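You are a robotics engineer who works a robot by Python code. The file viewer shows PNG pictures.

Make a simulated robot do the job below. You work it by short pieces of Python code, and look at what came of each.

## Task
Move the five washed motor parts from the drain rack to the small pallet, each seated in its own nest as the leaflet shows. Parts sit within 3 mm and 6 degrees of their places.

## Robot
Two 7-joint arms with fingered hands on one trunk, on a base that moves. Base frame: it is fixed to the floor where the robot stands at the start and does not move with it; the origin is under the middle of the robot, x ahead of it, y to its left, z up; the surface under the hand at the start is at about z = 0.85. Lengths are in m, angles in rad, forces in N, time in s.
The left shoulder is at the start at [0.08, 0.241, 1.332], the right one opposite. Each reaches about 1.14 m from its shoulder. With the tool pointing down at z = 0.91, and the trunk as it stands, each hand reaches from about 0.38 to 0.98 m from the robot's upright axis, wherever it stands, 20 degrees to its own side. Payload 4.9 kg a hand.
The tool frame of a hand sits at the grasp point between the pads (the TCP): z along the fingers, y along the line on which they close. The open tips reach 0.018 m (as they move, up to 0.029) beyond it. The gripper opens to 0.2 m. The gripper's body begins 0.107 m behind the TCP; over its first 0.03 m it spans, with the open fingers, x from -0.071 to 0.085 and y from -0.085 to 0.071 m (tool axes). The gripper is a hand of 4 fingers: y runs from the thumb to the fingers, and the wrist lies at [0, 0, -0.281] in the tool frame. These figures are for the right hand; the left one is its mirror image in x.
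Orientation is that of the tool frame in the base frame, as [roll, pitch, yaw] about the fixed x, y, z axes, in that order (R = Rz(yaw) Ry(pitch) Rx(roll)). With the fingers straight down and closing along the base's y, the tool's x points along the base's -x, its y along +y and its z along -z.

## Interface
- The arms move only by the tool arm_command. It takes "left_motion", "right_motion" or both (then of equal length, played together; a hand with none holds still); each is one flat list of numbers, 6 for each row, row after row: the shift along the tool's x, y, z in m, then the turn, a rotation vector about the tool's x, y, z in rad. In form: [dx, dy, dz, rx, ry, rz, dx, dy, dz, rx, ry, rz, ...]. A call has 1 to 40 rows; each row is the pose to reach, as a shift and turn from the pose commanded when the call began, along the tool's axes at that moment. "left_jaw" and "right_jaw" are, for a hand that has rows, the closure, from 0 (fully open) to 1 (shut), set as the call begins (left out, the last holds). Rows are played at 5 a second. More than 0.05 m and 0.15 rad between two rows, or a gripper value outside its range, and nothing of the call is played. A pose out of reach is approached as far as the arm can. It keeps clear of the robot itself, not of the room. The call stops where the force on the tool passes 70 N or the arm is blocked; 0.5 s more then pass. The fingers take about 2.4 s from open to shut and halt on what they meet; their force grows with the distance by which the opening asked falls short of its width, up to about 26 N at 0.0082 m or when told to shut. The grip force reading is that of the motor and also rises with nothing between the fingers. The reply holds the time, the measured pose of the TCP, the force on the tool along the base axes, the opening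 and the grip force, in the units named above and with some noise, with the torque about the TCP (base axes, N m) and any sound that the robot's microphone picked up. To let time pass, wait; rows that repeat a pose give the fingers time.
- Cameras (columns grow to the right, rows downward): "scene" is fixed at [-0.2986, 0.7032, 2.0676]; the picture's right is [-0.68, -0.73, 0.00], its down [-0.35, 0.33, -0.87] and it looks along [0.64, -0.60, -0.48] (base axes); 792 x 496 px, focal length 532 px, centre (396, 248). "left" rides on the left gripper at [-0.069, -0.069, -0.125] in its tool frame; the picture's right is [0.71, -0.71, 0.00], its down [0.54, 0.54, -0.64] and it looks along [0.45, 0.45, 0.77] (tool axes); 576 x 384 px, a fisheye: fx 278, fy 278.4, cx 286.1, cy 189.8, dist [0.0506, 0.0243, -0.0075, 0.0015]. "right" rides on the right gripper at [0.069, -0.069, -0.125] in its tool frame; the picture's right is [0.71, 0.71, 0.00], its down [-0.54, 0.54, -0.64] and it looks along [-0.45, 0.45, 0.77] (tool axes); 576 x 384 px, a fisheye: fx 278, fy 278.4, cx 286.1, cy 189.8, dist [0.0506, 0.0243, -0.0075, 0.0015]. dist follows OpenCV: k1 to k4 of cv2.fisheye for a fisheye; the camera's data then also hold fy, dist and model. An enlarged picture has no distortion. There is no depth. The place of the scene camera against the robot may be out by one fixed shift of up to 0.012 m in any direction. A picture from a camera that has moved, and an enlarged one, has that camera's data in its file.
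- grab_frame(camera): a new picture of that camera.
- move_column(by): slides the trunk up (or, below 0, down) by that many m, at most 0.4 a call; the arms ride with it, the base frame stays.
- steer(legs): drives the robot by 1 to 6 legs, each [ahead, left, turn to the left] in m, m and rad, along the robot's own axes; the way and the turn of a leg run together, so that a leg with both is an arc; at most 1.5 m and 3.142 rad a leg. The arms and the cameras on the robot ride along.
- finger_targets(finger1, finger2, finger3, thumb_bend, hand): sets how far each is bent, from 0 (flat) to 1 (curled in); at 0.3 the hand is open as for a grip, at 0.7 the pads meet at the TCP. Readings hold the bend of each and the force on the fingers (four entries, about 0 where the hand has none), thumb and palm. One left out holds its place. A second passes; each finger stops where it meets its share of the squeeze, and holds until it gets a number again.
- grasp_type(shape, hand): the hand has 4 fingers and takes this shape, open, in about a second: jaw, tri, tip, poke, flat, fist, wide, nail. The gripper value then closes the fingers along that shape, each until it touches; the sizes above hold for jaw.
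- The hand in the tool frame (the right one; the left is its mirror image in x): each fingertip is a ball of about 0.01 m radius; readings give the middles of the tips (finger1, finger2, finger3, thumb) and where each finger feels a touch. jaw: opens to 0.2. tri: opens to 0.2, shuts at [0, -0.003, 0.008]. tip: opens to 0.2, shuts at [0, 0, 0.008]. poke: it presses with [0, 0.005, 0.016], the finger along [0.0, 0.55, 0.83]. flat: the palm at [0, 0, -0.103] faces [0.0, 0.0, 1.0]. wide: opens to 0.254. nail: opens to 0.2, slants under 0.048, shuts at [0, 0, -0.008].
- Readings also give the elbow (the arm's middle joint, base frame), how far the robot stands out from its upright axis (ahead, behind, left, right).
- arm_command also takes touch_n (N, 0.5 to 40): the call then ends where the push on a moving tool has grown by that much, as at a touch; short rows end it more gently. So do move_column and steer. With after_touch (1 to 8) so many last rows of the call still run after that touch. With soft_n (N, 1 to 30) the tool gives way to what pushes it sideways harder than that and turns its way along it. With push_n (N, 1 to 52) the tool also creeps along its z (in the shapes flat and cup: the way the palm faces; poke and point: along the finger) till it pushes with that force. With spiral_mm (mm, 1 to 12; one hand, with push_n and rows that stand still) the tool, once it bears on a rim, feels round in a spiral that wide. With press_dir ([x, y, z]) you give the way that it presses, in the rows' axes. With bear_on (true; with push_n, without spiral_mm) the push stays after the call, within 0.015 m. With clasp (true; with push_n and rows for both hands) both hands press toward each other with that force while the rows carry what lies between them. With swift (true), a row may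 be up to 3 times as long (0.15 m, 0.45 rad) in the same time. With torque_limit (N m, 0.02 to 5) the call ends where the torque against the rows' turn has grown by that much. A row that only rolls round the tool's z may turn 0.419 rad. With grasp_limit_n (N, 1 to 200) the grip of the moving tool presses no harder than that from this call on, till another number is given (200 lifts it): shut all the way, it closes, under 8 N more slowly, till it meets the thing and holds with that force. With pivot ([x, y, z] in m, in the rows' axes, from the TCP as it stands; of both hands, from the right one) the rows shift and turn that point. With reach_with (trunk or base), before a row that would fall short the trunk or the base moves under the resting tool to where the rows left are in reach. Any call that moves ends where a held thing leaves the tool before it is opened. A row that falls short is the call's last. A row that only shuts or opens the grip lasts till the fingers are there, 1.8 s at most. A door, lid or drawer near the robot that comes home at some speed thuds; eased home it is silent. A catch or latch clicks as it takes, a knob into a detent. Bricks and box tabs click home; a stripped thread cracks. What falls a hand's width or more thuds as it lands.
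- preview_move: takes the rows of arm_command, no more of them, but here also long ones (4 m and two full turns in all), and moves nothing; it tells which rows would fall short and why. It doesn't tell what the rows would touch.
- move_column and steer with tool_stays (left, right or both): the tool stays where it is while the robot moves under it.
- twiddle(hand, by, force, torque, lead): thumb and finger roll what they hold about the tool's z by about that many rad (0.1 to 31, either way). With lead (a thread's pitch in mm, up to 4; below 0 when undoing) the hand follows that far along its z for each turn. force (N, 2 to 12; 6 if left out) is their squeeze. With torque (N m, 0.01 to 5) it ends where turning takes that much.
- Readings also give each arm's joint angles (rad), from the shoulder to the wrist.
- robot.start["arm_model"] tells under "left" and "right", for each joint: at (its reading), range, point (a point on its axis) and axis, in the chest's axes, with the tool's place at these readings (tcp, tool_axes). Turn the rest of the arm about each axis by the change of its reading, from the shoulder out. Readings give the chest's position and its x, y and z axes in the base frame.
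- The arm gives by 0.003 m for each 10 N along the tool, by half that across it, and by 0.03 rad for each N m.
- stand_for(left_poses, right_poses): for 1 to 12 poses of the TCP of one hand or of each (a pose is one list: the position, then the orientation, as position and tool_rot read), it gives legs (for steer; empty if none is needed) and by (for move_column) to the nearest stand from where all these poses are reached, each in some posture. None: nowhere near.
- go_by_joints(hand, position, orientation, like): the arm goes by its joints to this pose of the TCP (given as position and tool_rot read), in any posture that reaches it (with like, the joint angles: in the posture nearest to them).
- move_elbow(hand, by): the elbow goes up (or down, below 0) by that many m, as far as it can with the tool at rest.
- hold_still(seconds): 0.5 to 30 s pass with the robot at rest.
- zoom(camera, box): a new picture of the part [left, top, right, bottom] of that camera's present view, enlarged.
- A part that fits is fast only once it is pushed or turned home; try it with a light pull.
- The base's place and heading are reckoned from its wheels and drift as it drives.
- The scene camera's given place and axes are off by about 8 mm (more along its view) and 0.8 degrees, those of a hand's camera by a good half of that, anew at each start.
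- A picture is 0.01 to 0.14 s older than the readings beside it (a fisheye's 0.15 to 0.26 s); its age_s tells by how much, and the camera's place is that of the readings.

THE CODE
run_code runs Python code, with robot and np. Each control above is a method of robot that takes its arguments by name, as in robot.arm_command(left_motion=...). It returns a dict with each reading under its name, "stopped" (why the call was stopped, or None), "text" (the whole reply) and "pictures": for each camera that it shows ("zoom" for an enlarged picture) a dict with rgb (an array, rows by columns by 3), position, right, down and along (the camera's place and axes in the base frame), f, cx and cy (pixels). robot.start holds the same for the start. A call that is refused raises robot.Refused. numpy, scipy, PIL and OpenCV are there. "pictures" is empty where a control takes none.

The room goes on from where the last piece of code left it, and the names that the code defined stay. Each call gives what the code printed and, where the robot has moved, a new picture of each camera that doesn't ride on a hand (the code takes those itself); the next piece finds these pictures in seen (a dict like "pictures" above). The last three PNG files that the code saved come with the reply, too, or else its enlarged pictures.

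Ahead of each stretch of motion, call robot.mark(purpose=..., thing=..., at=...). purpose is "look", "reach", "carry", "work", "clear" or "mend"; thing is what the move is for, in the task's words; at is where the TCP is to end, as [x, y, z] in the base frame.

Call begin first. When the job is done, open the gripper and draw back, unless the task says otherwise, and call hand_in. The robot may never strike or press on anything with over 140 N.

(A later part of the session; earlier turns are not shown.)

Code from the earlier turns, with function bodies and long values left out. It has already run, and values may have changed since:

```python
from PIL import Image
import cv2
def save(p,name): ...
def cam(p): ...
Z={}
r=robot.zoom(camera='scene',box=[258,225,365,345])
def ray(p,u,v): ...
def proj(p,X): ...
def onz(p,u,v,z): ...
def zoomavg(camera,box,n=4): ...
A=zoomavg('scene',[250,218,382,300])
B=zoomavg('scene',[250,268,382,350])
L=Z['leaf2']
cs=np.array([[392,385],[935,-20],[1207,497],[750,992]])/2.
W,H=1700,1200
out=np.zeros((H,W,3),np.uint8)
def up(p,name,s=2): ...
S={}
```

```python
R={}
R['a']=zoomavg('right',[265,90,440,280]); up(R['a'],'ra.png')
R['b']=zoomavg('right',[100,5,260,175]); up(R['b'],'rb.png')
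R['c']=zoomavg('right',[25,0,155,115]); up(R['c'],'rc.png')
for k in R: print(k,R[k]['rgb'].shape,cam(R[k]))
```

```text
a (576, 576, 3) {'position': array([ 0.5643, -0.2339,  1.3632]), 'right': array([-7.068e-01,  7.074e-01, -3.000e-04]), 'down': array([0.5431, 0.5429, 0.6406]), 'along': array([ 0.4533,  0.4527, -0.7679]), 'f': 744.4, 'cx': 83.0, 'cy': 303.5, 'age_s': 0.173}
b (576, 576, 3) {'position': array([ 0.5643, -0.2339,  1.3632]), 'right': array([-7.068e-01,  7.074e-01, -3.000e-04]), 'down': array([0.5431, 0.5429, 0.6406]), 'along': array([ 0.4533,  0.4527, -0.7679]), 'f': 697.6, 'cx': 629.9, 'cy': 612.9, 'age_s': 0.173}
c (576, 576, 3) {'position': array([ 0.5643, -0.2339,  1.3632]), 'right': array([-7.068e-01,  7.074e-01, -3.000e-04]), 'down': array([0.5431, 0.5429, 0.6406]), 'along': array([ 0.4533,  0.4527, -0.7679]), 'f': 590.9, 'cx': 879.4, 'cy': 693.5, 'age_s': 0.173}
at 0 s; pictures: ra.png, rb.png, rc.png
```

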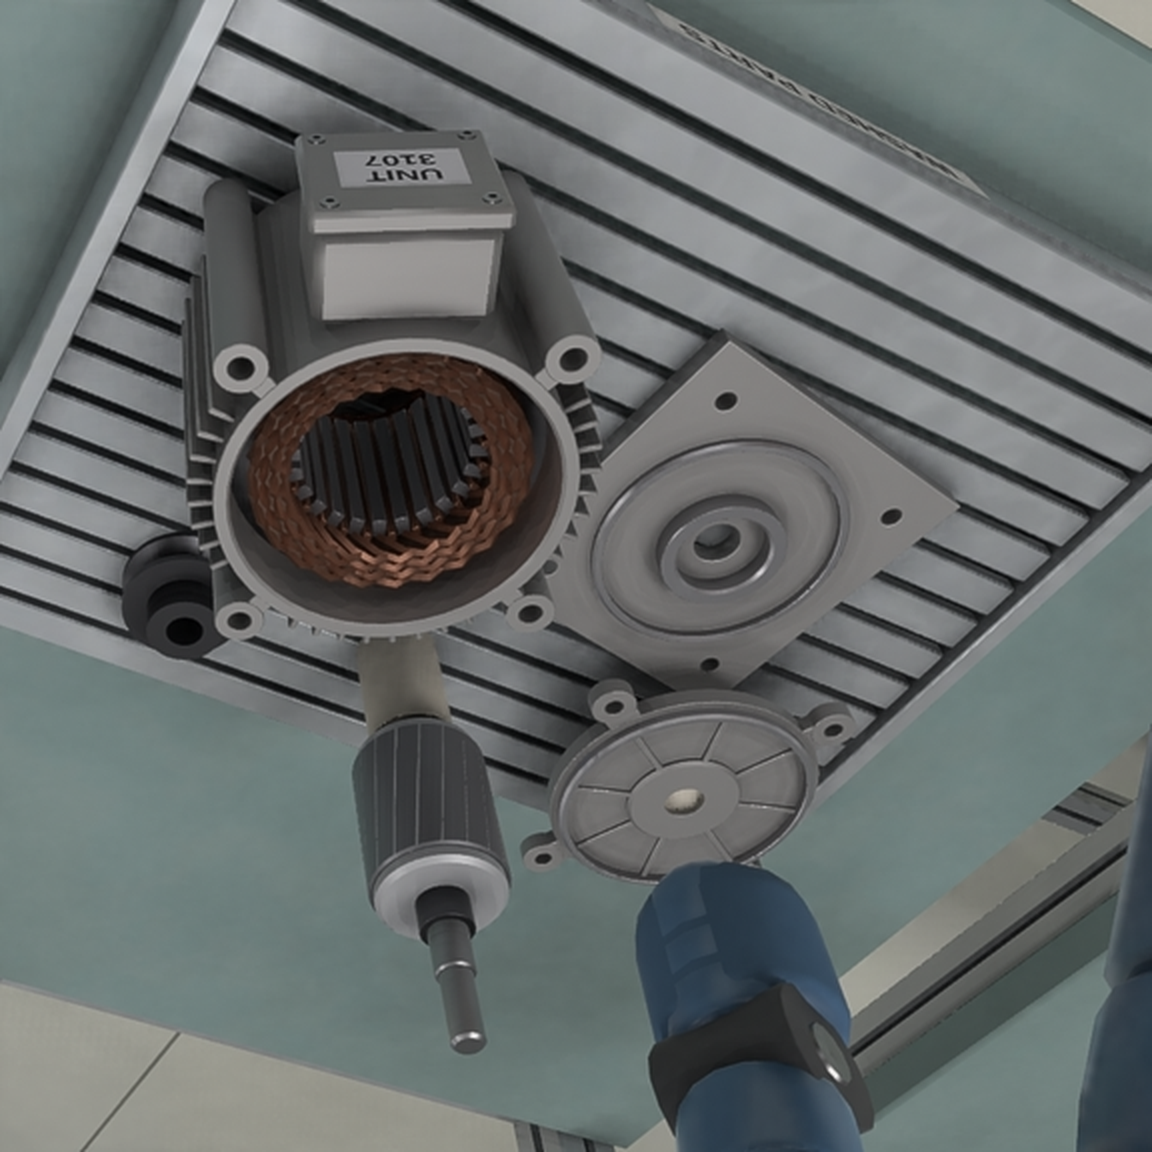

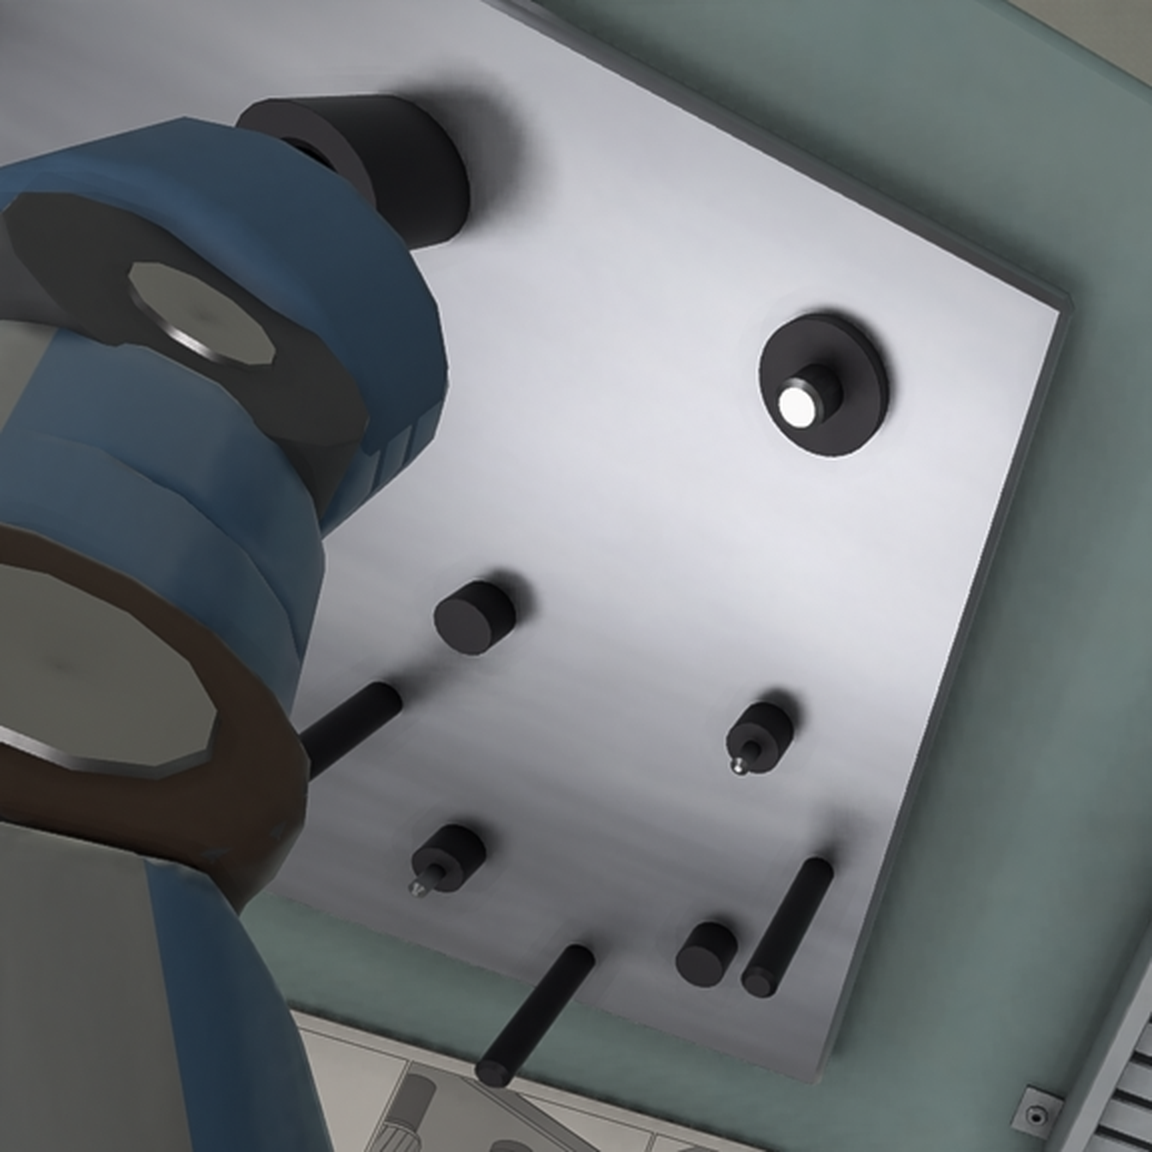

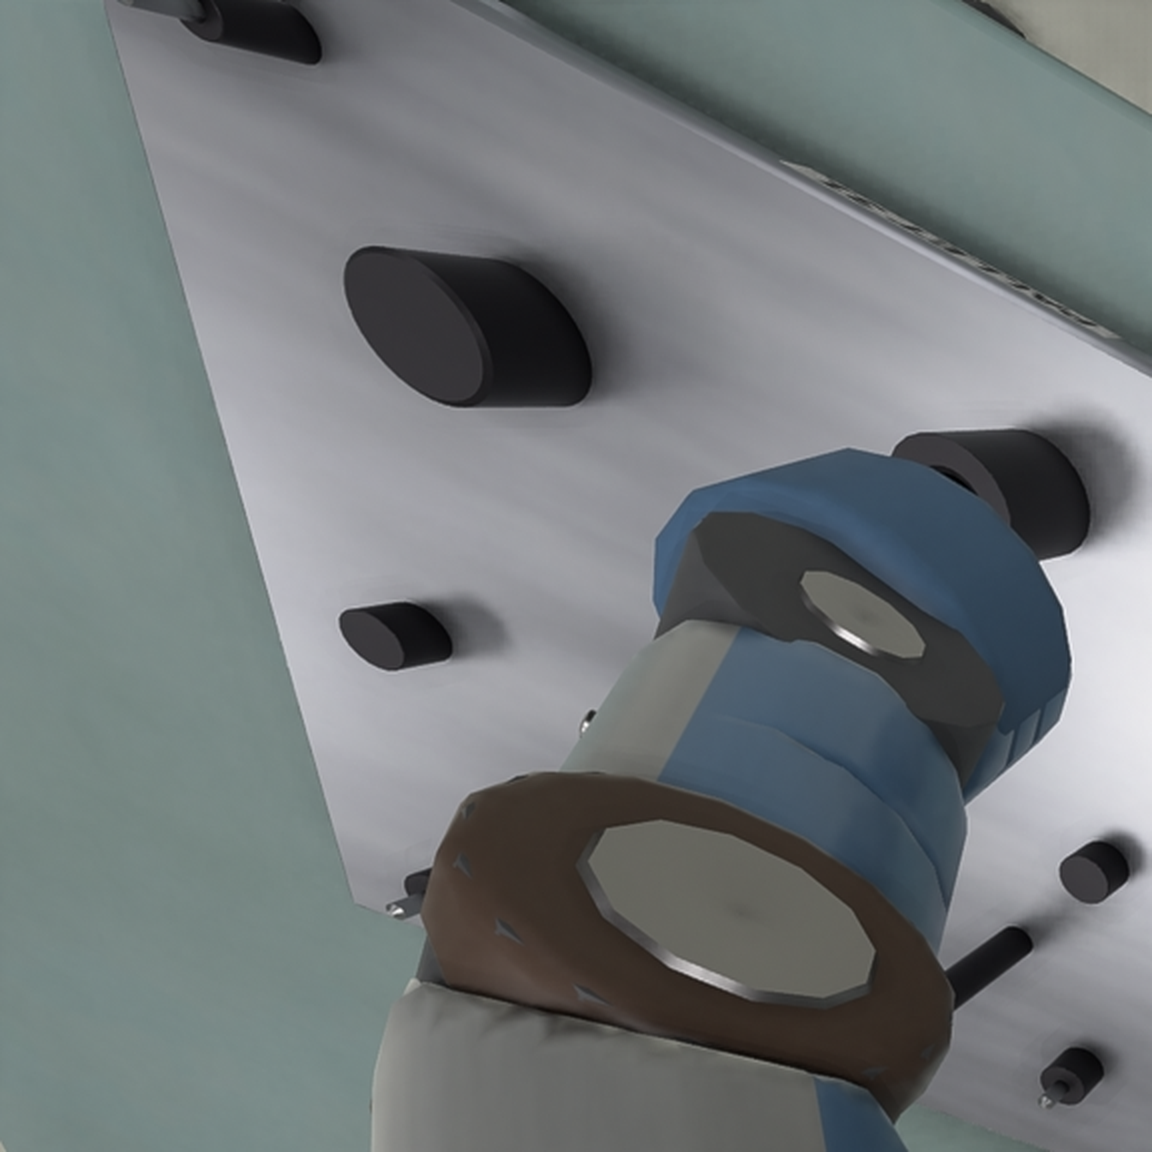

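```python
from scipy.spatial.transform import Rotation as Rot
from scipy.optimize import least_squares
np.set_printoptions(precision=4,suppress=True,linewidth=160)
def tri(obs):
    A=np.zeros((3,3)); b=np.zeros(3); rs=[]
    for p,u,v in obs:
        o,d=ray(p,u,v); M=np.eye(3)-np.outer(d,d); A+=M; b+=M@o; rs.append((o,d))
    X=np.linalg.solve(A,b)
    return X,[np.linalg.norm(np.cross(X-o,d)) for o,d in rs]
O={'H1':[(S['a'],795,208),(R['a'],240,621)],'H2':[(S['a'],1163,214),(R['a'],240,367)],'H3':[(S['a'],1130,468),(R['a'],573,358)],'H4':[(S['a'],741,462),(R['a'],530,612)],
'F1':[(S['b'],1036,314),(R['a'],551,568)],'F2':[(S['b'],1315,492),(R['a'],726,400)],'F3':[(S['b'],1026,745),(R['a'],891,516)],'F4':[(S['b'],744,551),(R['a'],710,664)],
'E1':[(S['b'],435,242),(R['a'],543,858)],'E2':[(S['b'],804,298),(R['a'],614,706)],'E3':[(S['b'],647,600),(R['a'],833,730)],
'Rtop':[(S['a'],256,125),(R['a'],468,1043)],'Ptop':[(S['a'],550,391),(R['a'],183,631)],
'pulpin':[(S['c'],896,674),(R['b'],797,407)],'hb':[(S['c'],716,474),(R['b'],461,624)],'hd':[(S['c'],337,544),(R['b'],701,962)],
'ha_tip':[(S['c'],578,587),(R['b'],738,768)],'hc_tip':[(S['c'],480,356),(R['b'],417,890)],
'post1':[(S['c'],403,476),(R['b'],759,983)],'post2':[(S['c'],330,290),(R['b'],492,1075)],
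'fb':[(S['c'],961,135),(R['c'],371,640)],'fc_tip':[(S['c'],742,31),(R['c'],394,910)],'epost':[(S['c'],1175,234),(R['c'],415,325)],
'c1':[(S['c'],943,925),(R['b'],1060,312)],'c2':[(S['c'],127,633),(R['b'],815,1082)],'c3':[(S['c'],732,37),(R['c'],356,903)]}
X0={}
for k,o in O.items():
    X,e=tri([(p,u/2,v/2) for p,u,v in o]); X0[k]=X; print(k,X,np.array(e)*1000)
```

```text
H1 [0.7727 0.0023 1.0089] [10.6355 10.6355]
H2 [ 0.7079 -0.0656  1.01  ] [9.9066 9.9066]
H3 [ 0.6415 -0.0022  1.0091] [9.9496 9.9496]
H4 [0.7061 0.0659 1.0077] [11.0406 11.0406]
F1 [0.7234 0.1343 0.9093] [11.492 11.492]
F2 [0.6331 0.116  0.9081] [11.0158 11.0158]
F3 [0.6168 0.2077 0.9069] [11.5432 11.5432]
F4 [0.7079 0.2254 0.9073] [12.1458 12.1458]
E1 [0.8134 0.2431 0.9386] [12.5452 12.5452]
E2 [0.7381 0.1869 0.9387] [12.0532 12.0532]
E3 [0.6833 0.2618 0.9381] [12.1568 12.1568]
Rtop [0.8    0.1342 1.0896] [11.5787 11.5787]
Ptop [0.836  0.0413 0.9306] [11.177 11.177]
pulpin [ 0.7103 -0.2676  0.9308] [7.6656 7.6656]
hb [ 0.8443 -0.3114  0.9101] [8.9818 8.9818]
hd [ 0.9042 -0.1957  0.9041] [10.7731 10.7731]
ha_tip [ 0.8159 -0.2256  0.9239] [8.9075 8.9075]
hc_tip [ 0.9343 -0.2821  0.9229] [9.7329 9.7329]
post1 [ 0.851  -0.1834  0.9684] [10.0848 10.0848]
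post2 [ 0.9493 -0.2298  0.9665] [10.0846 10.0846]
fb [ 0.9251 -0.5027  0.9228] [7.2365 7.2365]
fc_tip [ 1.0253 -0.4842  0.9249] [8.9254 8.9254]
epost [ 0.805  -0.4885  0.9496] [5.504 5.504]
c1 [ 0.6497 -0.2307  0.8896] [7.7503 7.7503]
c2 [ 0.9366 -0.131   0.8823] [10.9204 10.9204]
c3 [ 1.067  -0.5151  0.89  ] [7.9492 7.9492]
at 0 s; pictures: none, as the robot has not moved
```

```python
r=robot.grab_frame(camera='scene'); print(r.keys()); print(r['text'])
SC=r['pictures']['scene']; up(SC,'scene.png')
S['rh']=zoomavg('scene',[335,235,467,317]); up(S['rh'],'srh.png')
S['lh']=zoomavg('scene',[150,330,282,422]); up(S['lh'],'slh.png')
```

```text
dict_keys(['stopped', 'text', 'taken', 'pictures'])
taken
at 0 s; pictures: scene.png, srh.png, slh.png
```

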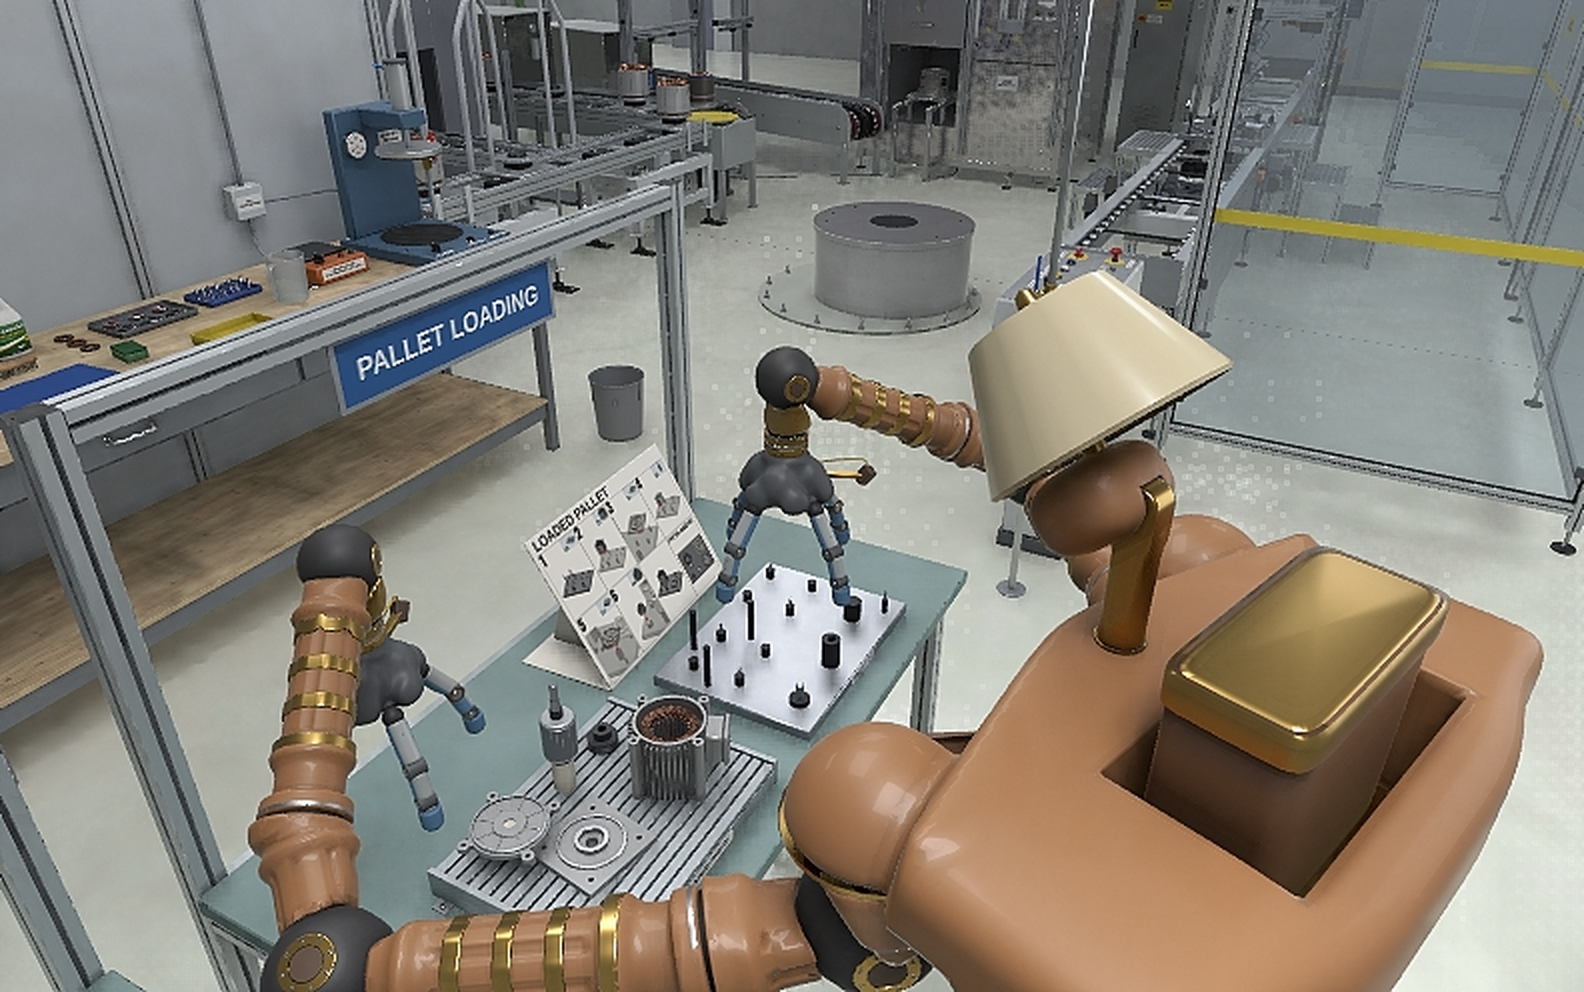

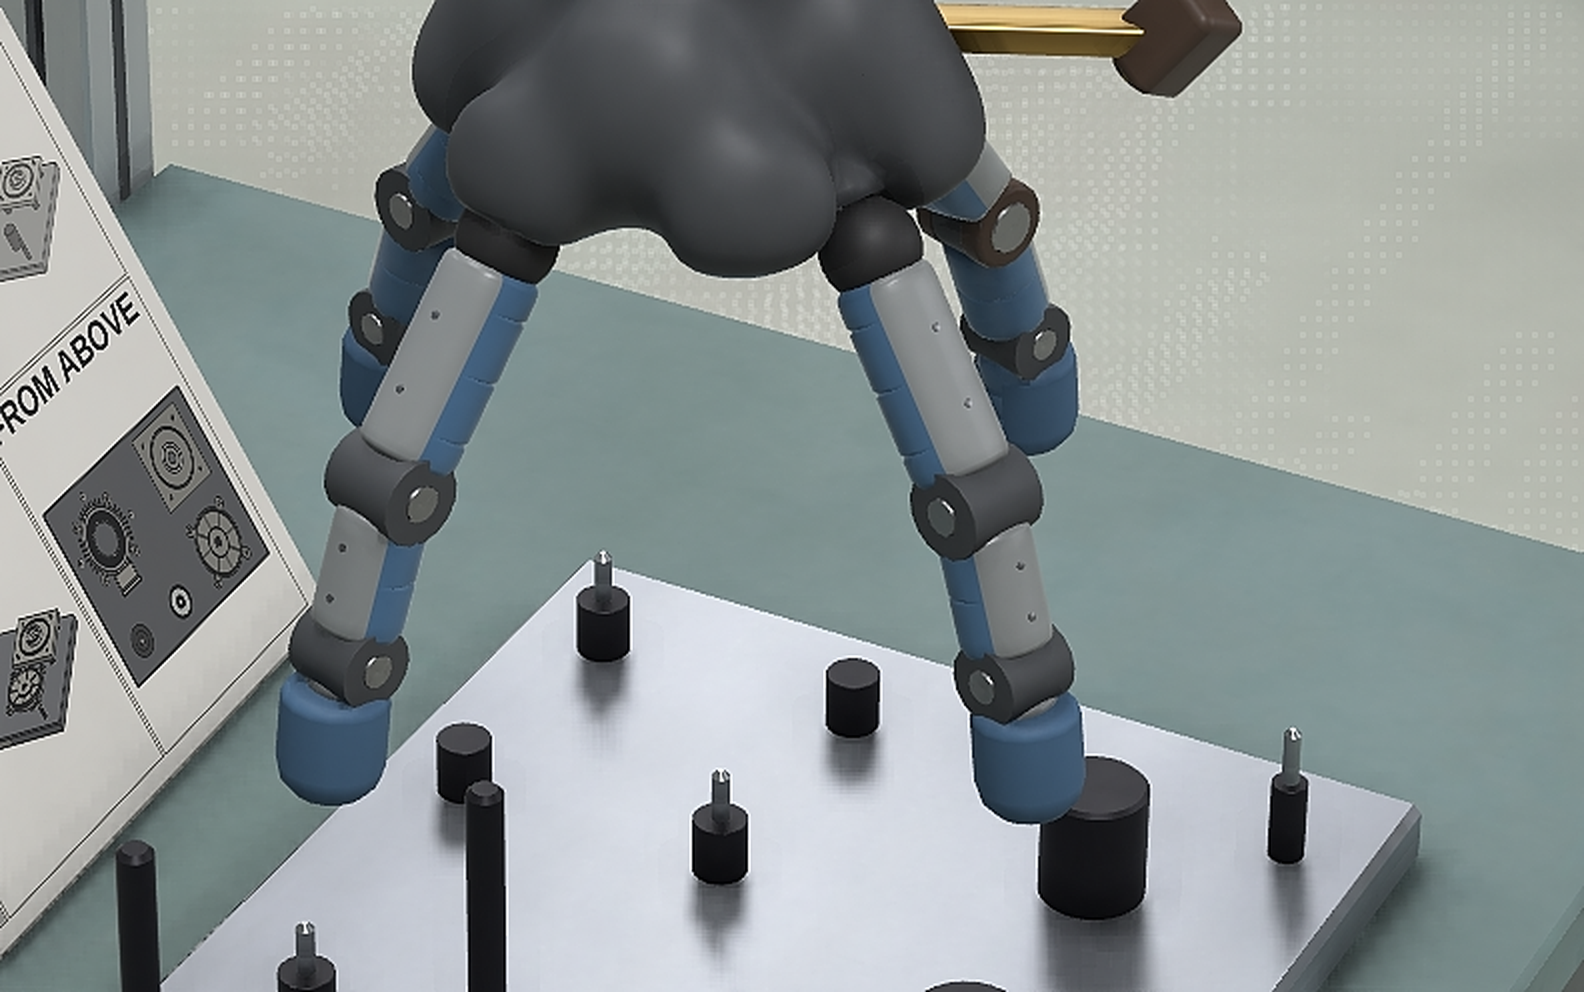

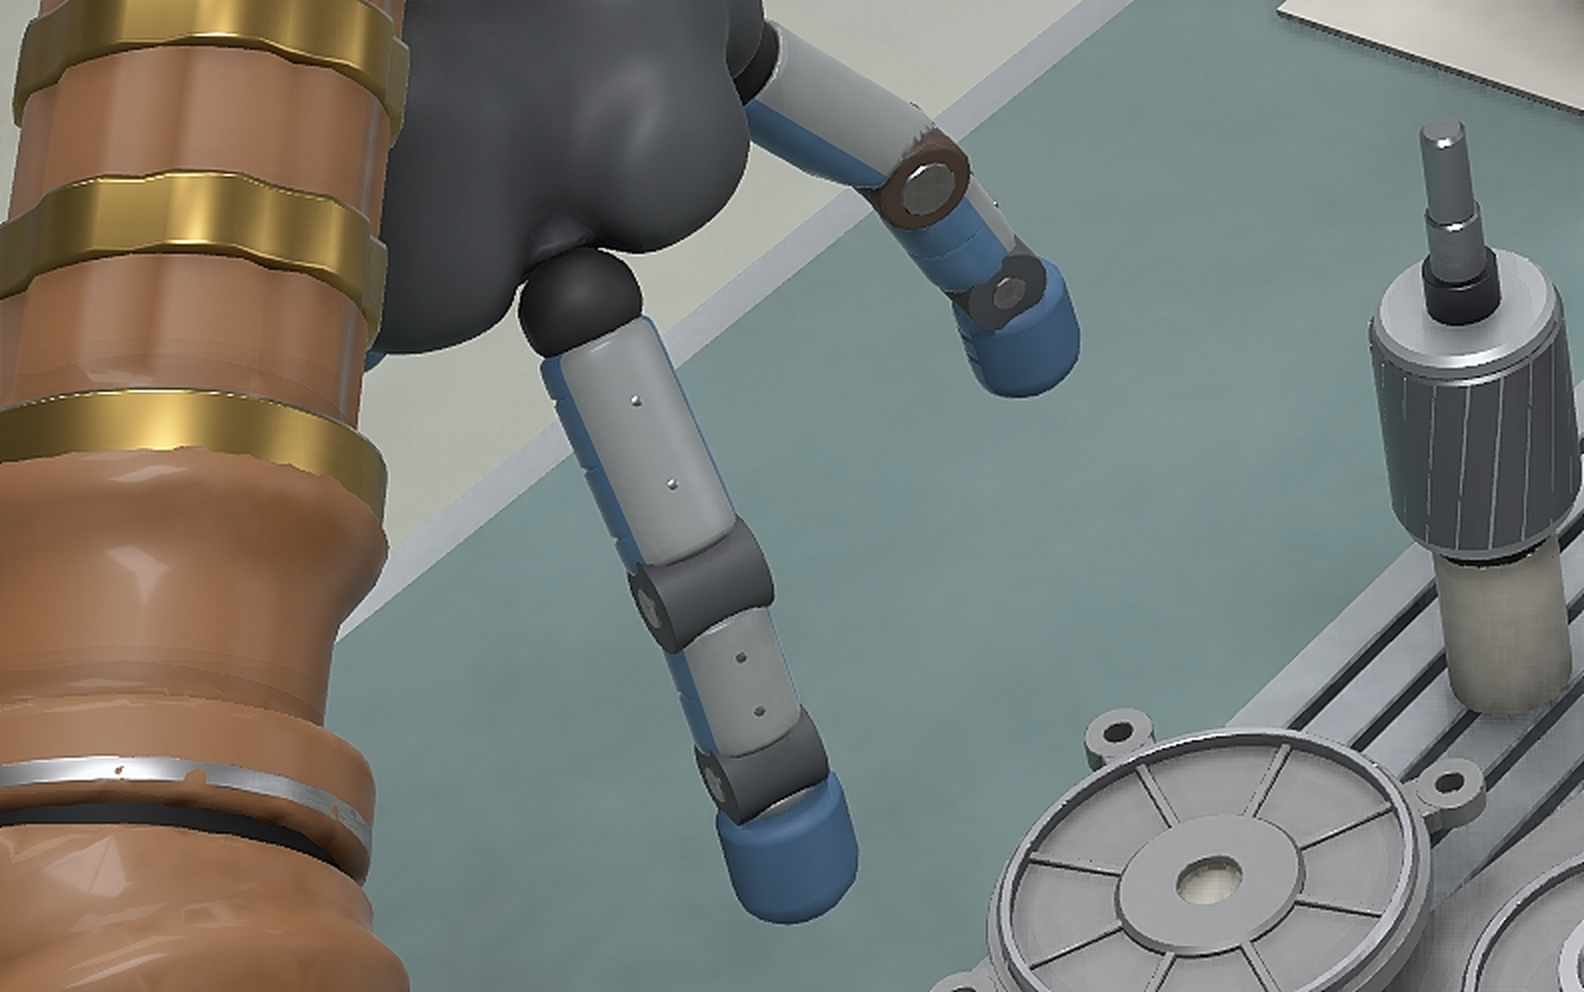

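```python
import copy
def toolR(rpy): return Rot.from_euler('xyz',rpy).as_matrix()
st=robot.start
def axes(p): return np.stack([p['right'],p['down'],p['along']],1).astype(float)
def ortho(M):
    u,s,vt=np.linalg.svd(M); return u@vt
def corr(p,d,base=None):
    q=dict(p); M=ortho(axes(p)); pos=np.array(p['position'],float)+M@d[:3]; M2=M@Rot.from_rotvec(d[3:6]).as_matrix()
    if base is not None:
        Rb=Rot.from_rotvec([0,0,base[2]]).as_matrix(); pos=Rb@pos+[base[0],base[1],0]; M2=Rb@M2
    q['position']=pos; q['right'],q['down'],q['along']=M2[:,0],M2[:,1],M2[:,2]; return q
for p in S.values(): p['cam']='scene'
for p in R.values(): p['cam']='right'
SC['cam']='scene'
tips={}
for h in ['left','right']:
    T=toolR(st[h+'_tool_rot']); tips[h]=np.array(st[h+'_position'])+np.array(st[h+'_fingertips'])@T.T
print(tips)
print(proj(S['rh'],tips['right'])*2, proj(S['lh'],tips['left'])*2)
fixed=[(S['rh'],331,762,tips['right'][1]),(S['rh'],1029,781,tips['right'][0]),(S['rh'],1027,412,tips['right'][3]),(S['lh'],789,868,tips['left'][2]),(S['lh'],1023,349,tips['left'][3])]
names=list(O)
level=[['H1','H2','H3','H4'],['F1','F2','F3','F4'],['E1','E2','E3'],['c1','c2','c3'],['hb','hd','fb'],['ha_tip','hc_tip'],['post1','post2']]
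def res(x):
    d={'scene':x[:6],'right':x[6:12]}; P=dict(zip(names,x[12:].reshape(-1,3)))
    out=[x[:3]/0.012,x[3:6]/0.012,x[6:9]/0.003,x[9:12]/0.006]
    for k in names:
        for p,u,v in O[k]:
            out.append((proj(corr(p,d[p['cam']]),P[k])[0]*2-[u,v])/1.5)
    for p,u,v,X in fixed: out.append((proj(corr(p,d['scene']),X)[0]*2-[u,v])/10)
    for g in level:
        z=np.array([P[k][2] for k in g]); out.append((z-z.mean())/0.0004)
    return np.concatenate(out)
s=least_squares(res,np.concatenate([np.zeros(12)]+[X0[k] for k in names]))
D={'scene':s.x[:6],'right':s.x[6:12]}; print(D, np.sqrt(np.mean(s.fun**2)))
P=dict(zip(names,s.x[12:].reshape(-1,3)))
for k in P: print(k,P[k])
def C(p): return corr(p,D[p['cam']])
for p,u,v,X in fixed: print(proj(C(p),X)[0]*2-[u,v])
```

```text
{'left': array([[0.8139, 0.4083, 1.1599],
       [0.7051, 0.518 , 1.1604],
       [0.5942, 0.4083, 1.1599],
       [0.7044, 0.2988, 1.1603]]), 'right': array([[ 0.5237, -0.1617,  1.2316],
       [ 0.6316, -0.0528,  1.2303],
       [ 0.7419, -0.1623,  1.2307],
       [ 0.6323, -0.2729,  1.231 ]])}
[[1041.8535  837.3627]
 [ 367.0414  830.5059]
 [ 417.0575  469.1467]
 [1043.8132  477.6405]] [[ 379.77    422.2682]
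 [  84.5902  928.3444]
 [ 827.0226  952.688 ]
 [1042.8283  436.3327]]
{'scene': array([ 0.0039,  0.0062, -0.0004, -0.0059,  0.0002, -0.0105]), 'right': array([-0.0003,  0.0029,  0.002 , -0.0027,  0.0047,  0.0066])} 0.4151089791956458
H1 [0.7687 0.0065 0.9996]
H2 [ 0.7045 -0.0614  0.9994]
H3 [0.6369 0.0029 0.9995]
H4 [0.7014 0.0708 0.9994]
F1 [0.7181 0.1394 0.9002]
F2 [0.6268 0.1218 0.8998]
F3 [0.61   0.2136 0.8998]
F4 [0.7016 0.2309 0.8999]
E1 [0.8074 0.2478 0.9312]
E2 [0.7323 0.1921 0.9312]
E3 [0.6769 0.2672 0.9312]
Rtop [0.7951 0.1379 1.0827]
Ptop [0.8313 0.0457 0.9212]
pulpin [ 0.7108 -0.2683  0.9113]
hb [ 0.847  -0.3128  0.8905]
hd [ 0.9027 -0.1933  0.8906]
ha_tip [ 0.8155 -0.2242  0.9083]
hc_tip [ 0.934  -0.2808  0.9083]
post1 [ 0.8495 -0.1809  0.9557]
post2 [ 0.9461 -0.227   0.9556]
fb [ 0.9409 -0.5176  0.8905]
fc_tip [ 1.0281 -0.4864  0.9076]
epost [ 0.8228 -0.5103  0.91  ]
c1 [ 0.6476 -0.2299  0.8713]
c2 [ 0.9329 -0.1274  0.8712]
c3 [ 1.0706 -0.5179  0.8713]
[11.6393 -1.325 ]
[-12.2686  -6.4808]
[-2.9714  5.6234]
[ 3.4934 -3.4816]
[-8.7674  6.3175]
at 0 s; pictures: none, as the robot has not moved
```

```python
def oz(p,u,v,z): return onz(C(p),u/2,v/2,z)
def zat(p,u,v,xy):
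    o,d=ray(C(p),u/2,v/2); t=(np.array(xy)-o[:2])@d[:2]/(d[:2]@d[:2]); return (o+t*d)
print('table',[oz(SC,*q,0.85) for q in [(966,571),(698,498),(200,897),(780,850)]])
print('frame top L',zat(SC,30,412,oz(SC,200,897,.85)[:2]))
print('leaflet bottom',oz(SC,612,688,.85),oz(SC,727,563,.85), 'foot',oz(SC,523,661,.85))
zp=0.871
for n,(u,v,z) in dict(ha=(579,628,.8905),hb=(716,474,.8905),hc=(481,396,.8905),hd=(337,544,.8905),fa=(845,262,.8905),fb=(961,135,.8905),fc=(742,70,.8905),fd=(620,193,.8905),
   post3=(638,238,.9556),epin_base=(1342,292,zp),rot_base=(1058,566,zp),epost_base=(1171,324,zp),pul_base=(895,775,zp),c4=(1453,251,zp)).items():
    P[n]=oz(S['c'],u,v,z); print(n,P[n])
print('rot top',zat(S['c'],1062,435,P['rot_base'][:2]),'epin shoulder',zat(S['c'],1345,232,P['epin_base'][:2]),'epin tip',zat(S['c'],1349,186,P['epin_base'][:2]),'pul sh',zat(S['c'],896,744,P['pul_base'][:2]))
Hc=np.mean([P['H%d'%i] for i in range(1,5)],0); print('Hc',Hc,[np.linalg.norm(P['H%d'%i]-Hc) for i in range(1,5)])
print('H3 bottom',zat(S['a'],1144,805,P['H3'][:2]),'H4 bottom',zat(S['a'],766,800,P['H4'][:2]))
for n,o in dict(boxtopL=[(S['a'],1280,317),(R['a'],323,236)],boxtopR=[(S['a'],1271,441),(R['a'],492,232)],boxwallL=[(S['a'],1188,315),(R['a'],323,318)],boxwallR=[(S['a'],1176,440),(R['a'],487,313)],covL=[(S['a'],1316,302),(R['a'],312,212)],covR=[(S['a'],1305,448),(R['a'],515,206)]).items():
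    X,e=tri([(C(p),u/2,v/2) for p,u,v in o]); print(n,X,X-Hc,e)
print('rim',[np.linalg.norm(oz(S['a'],u,v,Hc[2])-Hc) for u,v in [(735,350),(1180,330),(940,490),(975,191)]])
Fc=np.mean([P['F%d'%i] for i in range(1,5)],0); print('Fc',Fc,[np.linalg.norm(P['F%d'%i]-Fc) for i in range(1,5)])
fc_=[oz(S['b'],u,v,Fc[2]) for u,v in [(1037,238),(1424,482),(1027,836)]]; print(fc_,np.linalg.norm(fc_[0]-fc_[1]),np.linalg.norm(fc_[2]-fc_[1]),zat(S['b'],1029,866,fc_[2][:2]))
P['E4']=oz(S['b'],259,538,P['E1'][2]); Ec=np.mean([P['E%d'%i] for i in range(1,5)],0); print('Ec',Ec,[np.linalg.norm(P['E%d'%i]-Ec) for i in range(1,5)],zat(S['b'],536,407,Ec[:2]))
print('rotor',[zat(S['a'],u,v,P['Rtop'][:2]) for u,v in [(256,125),(267,217),(275,275),(281,316),(288,343),(308,527),(333,733)]])
print('pulley',[zat(S['a'],u,v,P['Ptop'][:2]) for u,v in [(550,391),(554,432),(559,478)]])
```

```text
table [array([ 0.7982, -0.8237,  0.85  ]), array([ 1.4095, -0.602 ,  0.85  ]), array([0.987 , 0.6086, 0.85  ]), array([ 0.5088, -0.0408,  0.85  ])]
frame top L [0.9859 0.5955 1.5833]
leaflet bottom [ 0.9773 -0.0677  0.85  ] [ 1.1524 -0.4753  0.85  ] foot [1.1486 0.0087 0.85  ]
ha [ 0.8158 -0.2249  0.8905]
hb [ 0.8473 -0.3128  0.8905]
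hc [ 0.935  -0.2816  0.8905]
hd [ 0.9036 -0.1935  0.8905]
fa [ 0.9094 -0.4298  0.8905]
fb [ 0.9404 -0.5173  0.8905]
fc [ 1.0278 -0.486   0.8905]
fd [ 0.9966 -0.3981  0.8905]
post3 [ 0.8998 -0.3239  0.9556]
epin_base [ 0.7948 -0.5701  0.871 ]
rot_base [ 0.7508 -0.3819  0.871 ]
epost_base [ 0.8226 -0.5098  0.871 ]
pul_base [ 0.7096 -0.2676  0.871 ]
c4 [ 0.785  -0.6194  0.871 ]
rot top [ 0.7509 -0.3818  0.926 ] epin shoulder [ 0.795  -0.5699  0.8975] epin tip [ 0.7947 -0.5702  0.9176] pul sh [ 0.7095 -0.2677  0.8838]
Hc [0.7029 0.0047 0.9994] [np.float64(0.06589169546984383), np.float64(0.06614314921385103), np.float64(0.06602716002607223), np.float64(0.06612006981016837)]
H3 bottom [0.637  0.0031 0.8889] H4 bottom [0.7018 0.0716 0.8886]
boxtopL [ 0.6661 -0.0685  0.9856] [-0.0368 -0.0732 -0.0138] [np.float64(0.000827412269830502), np.float64(0.0008274122698303445)]
boxtopR [ 0.6322 -0.0371  0.9866] [-0.0707 -0.0419 -0.0128] [np.float64(0.0004145104910071224), np.float64(0.0004145104910070243)]
boxwallL [ 0.6816 -0.0506  0.9871] [-0.0212 -0.0553 -0.0123] [np.float64(8.559868935872401e-05), np.float64(8.559868935863286e-05)]
boxwallR [ 0.6476 -0.0192  0.9879] [-0.0553 -0.0239 -0.0116] [np.float64(0.00010501038165460654), np.float64(0.00010501038165421061)]
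covL [ 0.6626 -0.077   0.9879] [-0.0402 -0.0817 -0.0115] [np.float64(0.0004956838885947707), np.float64(0.0004956838885949155)]
covR [ 0.6227 -0.0401  0.989 ] [-0.0801 -0.0448 -0.0105] [np.float64(0.00031822315866164396), np.float64(0.0003182231586616066)]
rim [np.float64(0.05457531223685221), np.float64(0.05473909690559586), np.float64(0.05524541346497575), np.float64(0.05438663767899942)]
Fc [0.6641 0.1764 0.8999] [np.float64(0.06542223680211454), np.float64(0.06615140997839357), np.float64(0.06572089001924762), np.float64(0.066106463316631)]
[array([0.7395, 0.1248, 0.8999]), array([0.6118, 0.1011, 0.8999]), array([0.5884, 0.2276, 0.8999])] 0.12986763702113285 0.1286778588402267 [0.5885 0.2279 0.8903]
Ec [0.7421 0.2575 0.9312] [np.float64(0.06600348545409607), np.float64(0.06617105722713727), np.float64(0.06597460351126533), np.float64(0.06616557463708819)] [0.7421 0.2575 0.9339]
rotor [array([0.7951, 0.1379, 1.0826]), array([0.7952, 0.138 , 1.0546]), array([0.7952, 0.1379, 1.0366]), array([0.7951, 0.1378, 1.0237]), array([0.7947, 0.137 , 1.015 ]), array([0.7951, 0.1378, 0.956 ]), array([0.7953, 0.1381, 0.8872])]
pulley [array([0.8312, 0.0456, 0.9211]), array([0.8312, 0.0456, 0.907 ]), array([0.8312, 0.0456, 0.891 ])]
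at 0 s; pictures: none, as the robot has not moved
```

```python
Rdown=np.diag([-1.,1,-1])
def Rz(deg): return Rot.from_euler('z',deg,degrees=True).as_matrix()
def Rpsi(deg): return Rz(deg)@Rdown
def rpy(M): return Rot.from_matrix(M).as_euler('xyz')
poses=[[0.703,0.005,1.0,*rpy(Rpsi(-43.5))],[0.875,-0.253,1.09,*rpy(Rpsi(-70))],[0.664,0.176,0.915,*rpy(Rpsi(10))],[0.9686,-0.4578,0.915,*rpy(Rpsi(20))],[0.795,0.138,1.1,*rpy(Rpsi(0))],[0.742,0.2575,0.94,*rpy(Rpsi(0))],[0.71,-0.268,0.92,*rpy(Rpsi(0))]]
print(robot.stand_for(right_poses=[[float(a) for a in p] for p in poses])['text'])
# base outline seen in the hand cameras
pr=dict(Z['right']); pr['cam']='right'
for u,v in [(770,8),(830,28),(880,36),(930,25),(965,5)]:
    print([np.round(np.hypot(*onz(C(pr),u/2,v/2,z)[:2]),3) for z in (0.05,0.2,0.35)],onz(C(pr),u/2,v/2,0.2))
```

```text
legs: [[0.225, 0.0, 0.0]]
by: 0.0
[np.float64(0.299), np.float64(0.319), np.float64(0.345)] [0.3109 0.0712 0.2   ]
[np.float64(0.303), np.float64(0.296), np.float64(0.305)] [0.2337 0.1822 0.2   ]
[np.float64(0.342), np.float64(0.304), np.float64(0.286)] [0.1512 0.2641 0.2   ]
[np.float64(0.386), np.float64(0.317), np.float64(0.267)] [0.0391 0.3146 0.2   ]
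[np.float64(0.423), np.float64(0.333), np.float64(0.257)] [-0.0575  0.3277  0.2   ]
at 0 s; pictures: scene
```

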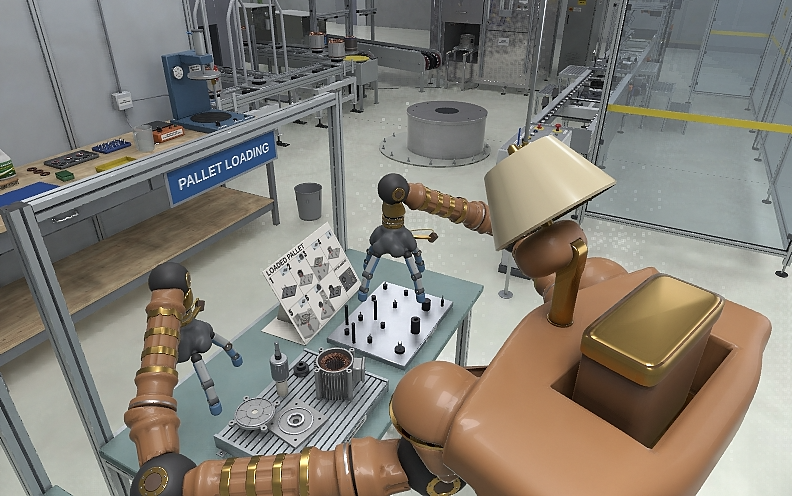

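```python
last=dict(robot.start)
def pose(h='right',r=None):
    r=r or last
    return np.array(r[h+'_position'],float),toolR(r[h+'_tool_rot'])
def rows_to(ps,p0=None,R0=None):
    if p0 is None: p0,R0=pose()
    out=[]
    for p,M in ps: out+=list(R0.T@(np.array(p)-p0))+list(Rot.from_matrix(R0.T@M).as_rotvec())
    return [float(a) for a in out]
def test(bx,by,th,seq):
    ps=[(Rz(-th)@(np.array(p)-[bx,by,0]),Rpsi(s-th)) for p,s in seq]
    return robot.preview_move(right_motion=rows_to(ps))['text']
seq1=[([0.703,0.005,1.0],-43.5),([0.703,0.005,1.09],-43.5),([0.875,-0.253,1.09],-70),([0.875,-0.253,0.99],-70)]
seq2=[([0.664,0.176,1.1],10),([0.664,0.176,0.915],10),([0.664,0.176,1.08],10),([0.9686,-0.4578,1.0],20),([0.9686,-0.4578,0.915],20)]
for b in [(0.05,0,19),(0.08,-0.01,19),(0.1,-0.02,19)]:
    print(b,test(*b,seq1),'|',test(*b,seq2))
```

```text
(0.05, 0, 19) every row is in reach
right fingertips at the last pose, as now bent (base frame): [[0.696, -0.401, 0.982], [0.807, -0.508, 0.982], [0.7, -0.619, 0.982], [0.588, -0.512, 0.982]] | every row is in reach
right fingertips at the last pose, as now bent (base frame): [[0.611, -0.736, 0.906], [0.718, -0.625, 0.907], [0.829, -0.732, 0.907], [0.722, -0.844, 0.906]]
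(0.08, -0.01, 19) every row is in reach
right fingertips at the last pose, as now bent (base frame): [[0.671, -0.382, 0.982], [0.782, -0.489, 0.982], [0.675, -0.6, 0.982], [0.563, -0.493, 0.982]] | every row is in reach
right fingertips at the last pose, as now bent (base frame): [[0.586, -0.717, 0.906], [0.693, -0.606, 0.907], [0.804, -0.713, 0.907], [0.697, -0.825, 0.906]]
(0.1, -0.02, 19) every row is in reach
right fingertips at the last pose, as now bent (base frame): [[0.655, -0.366, 0.982], [0.766, -0.473, 0.982], [0.659, -0.584, 0.982], [0.547, -0.477, 0.982]] | every row is in reach
right fingertips at the last pose, as now bent (base frame): [[0.57, -0.701, 0.906], [0.677, -0.59, 0.907], [0.788, -0.697, 0.907], [0.681, -0.809, 0.906]]
at 0 s; pictures: scene
```

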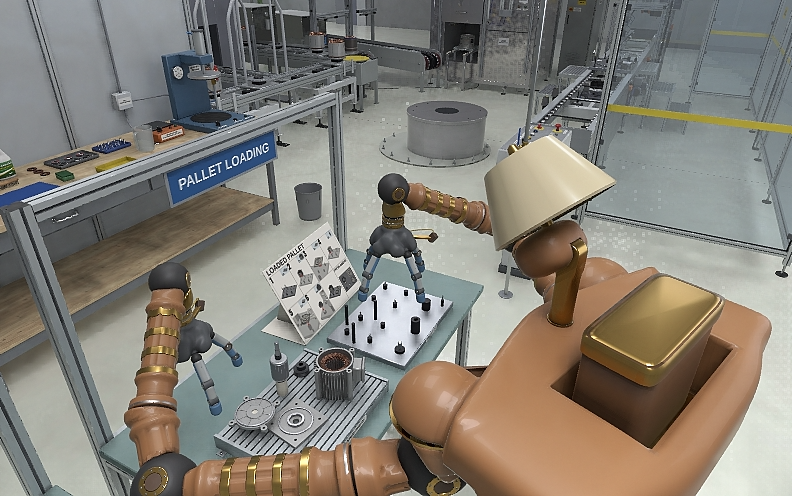

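```python
LOG=[]
def upd(r,show=True,h='right'):
    global last
    last=r; LOG.append({k:v for k,v in r.items() if k!='pictures'})
    if show:
        p,M=pose(h,r); e=Rot.from_matrix(M@Rdown.T).as_euler('xyz',degrees=True)
        print('t',r['t'],'stop',r['stopped'],'pos',p,'tilt/psi',np.round(e,2),'F',r[h+'_wrist_force'],'M',r[h+'_moment'],'w',r[h+'_width'],'g',r[h+'_grip_force'])
    return r
robot.mark(purpose='reach',thing='motor housing',at=[0.72,0.04,1.24])
r=upd(robot.steer(legs=[[0.067,-0.026,0.332]])); print(r['text'])
def shot(c='right'):
    p=robot.grab_frame(camera=c)['pictures'][c]; p=dict(p); p['cam']=c; return p
V1=shot(); up(V1,'v.png'); print(cam(V1))
```

```text
t 1.9 stop None pos [0.7232 0.0342 1.2376] tilt/psi [-0.09  0.17 18.83] F [0.8, -0.2, -0.3] M [0.0, -0.03, -0.02] w 0.1997 g 0.0
t: 1.9
left_position: [0.6049, 0.5989, 1.1683]
left_tool_rot: [-3.139, -0.003, -2.814]
left_wrist_force: [-0.6, -0.2, 1.0]
left_moment: [0.01, -0.01, -0.02]
left_width: 0.1998
left_grip_force: 0.1
left_shape: jaw
left_bend: [0.3, 0.3, 0.3, 0.3]
left_finger forces: [0.0, 0.0, 0.1, 0.0, 0.0, 0.0]
left_fingertips: [[-0.1094, 0.0001, 0.008], [-0.0006, 0.1097, 0.0076], [0.1103, -0.0001, 0.0084], [0.0, -0.1095, 0.0079]]
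left_joint angles: [0.962, 1.415, -1.127, 1.627, 1.424, -2.014, 2.168]
left_elbow: [0.228, 0.6557, 1.2805]
right_position: [0.7232, 0.0342, 1.2376]
right_tool_rot: [-3.14, -0.003, -2.813]
right_wrist_force: [0.8, -0.2, -0.3]
right_moment: [0.0, -0.03, -0.02]
right_width: 0.1997
right_grip_force: 0.0
right_shape: jaw
right_bend: [0.3, 0.3, 0.3, 0.3]
right_finger forces: [0.0, 0.1, 0.0, 0.0, 0.0, 0.0]
right_fingertips: [[0.1087, 0.0007, 0.0075], [0.0008, 0.1096, 0.0083], [-0.1095, 0.0002, 0.008], [0.0, -0.1105, 0.0082]]
right_joint angles: [0.681, 1.552, -1.117, 1.85, 1.682, -2.012, -0.382]
right_elbow: [0.6536, -0.3364, 1.3425]
trunk travel left (down, up): [-0.35, 0.49]
robot x, y, heading: [0.0708, -0.015, 0.33]
stands out: [0.826, 0.3, 0.675, 0.58]
chest position: [0.0758, -0.0115, 1.3319]
chest axes: [[0.9465, 0.3226, -0.0055], [-0.3226, 0.9465, -0.001], [0.0049, 0.0028, 1.0]]
{'position': array([ 0.679 , -0.0524,  1.3653]), 'right': array([-0.8975,  0.441 ,  0.0013]), 'down': array([0.3403, 0.6906, 0.6382]), 'along': array([ 0.2805,  0.5732, -0.7698]), 'f': 278.0, 'cx': 286.1, 'cy': 189.8, 'fy': 278.4, 'dist': array([ 0.0506,  0.0243, -0.0075,  0.0015]), 'model': 'fisheye', 'age_s': 0.18, 'cam': 'right'}
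at 2 s; pictures: scene, v.png
```

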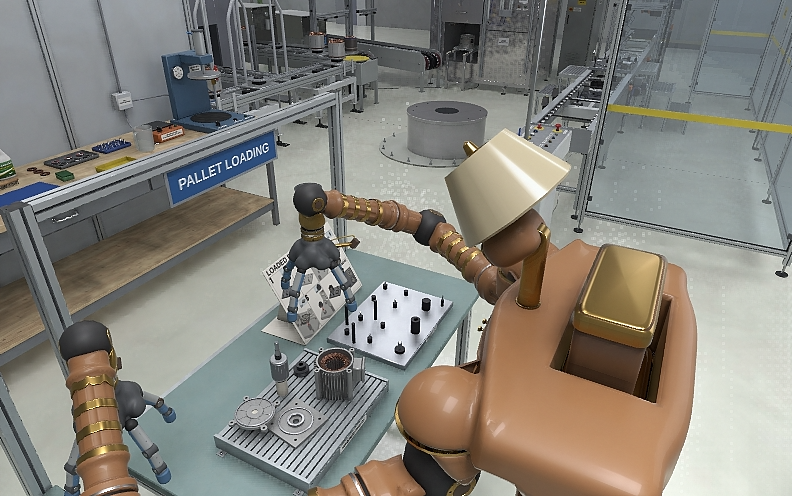

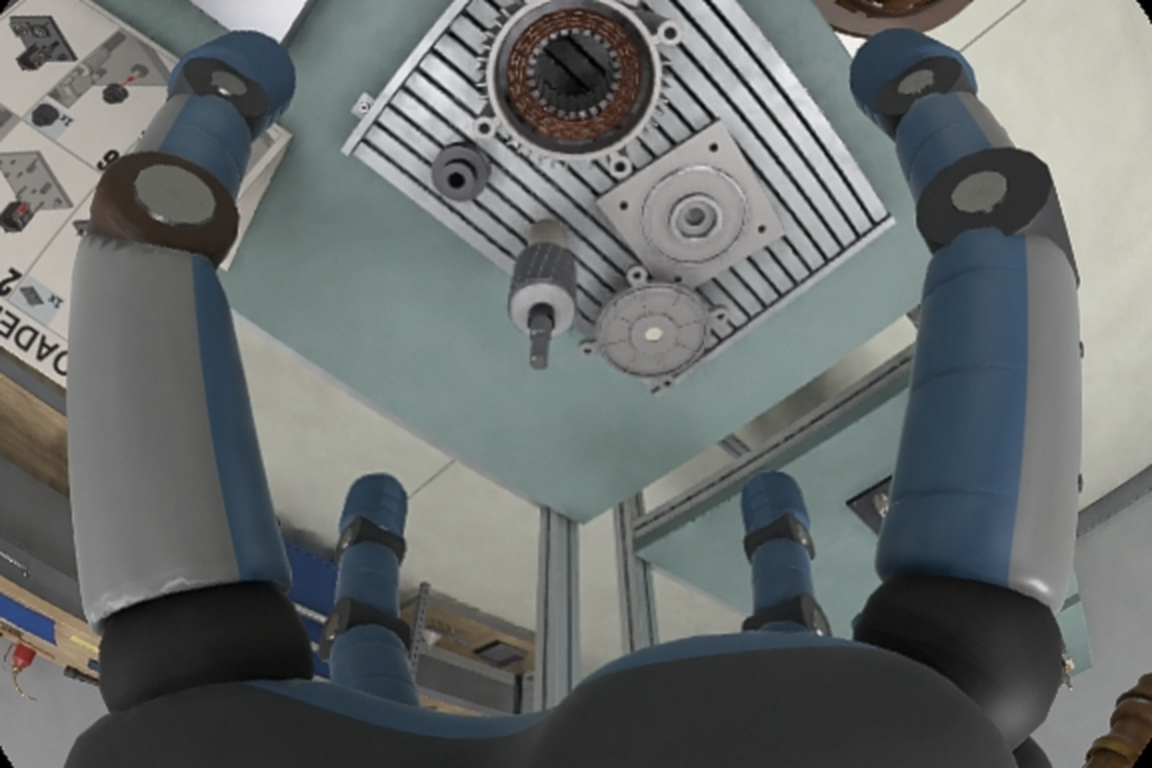

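```python
def zoomc(c,box,n=3):
    p=zoomavg(c,[float(b) for b in box],n); p['cam']=c; return p
for i in range(3):
    q=shot(); print(q['position'],q['along'],q['age_s'])
R['v1']=zoomc('right',[205,0,400,200]); up(R['v1'],'v1.png'); print(cam(R['v1']))
S['c2']=zoomc('scene',[324,278,456,372]); up(S['c2'],'sc2.png')
```

```text
[ 0.679  -0.0524  1.3653] [ 0.2805  0.5732 -0.7698] 0.18
[ 0.679  -0.0524  1.3653] [ 0.2805  0.5732 -0.7698] 0.18
[ 0.679  -0.0524  1.3653] [ 0.2805  0.5732 -0.7698] 0.18
{'position': array([ 0.679 , -0.0524,  1.3653]), 'right': array([-0.8975,  0.441 ,  0.0013]), 'down': array([0.3403, 0.6906, 0.6382]), 'along': array([ 0.2805,  0.5732, -0.7698]), 'f': 666.3, 'cx': 237.0, 'cy': 550.2, 'age_s': 0.18, 'cam': 'right'}
at 2 s; pictures: v1.png, sc2.png
```

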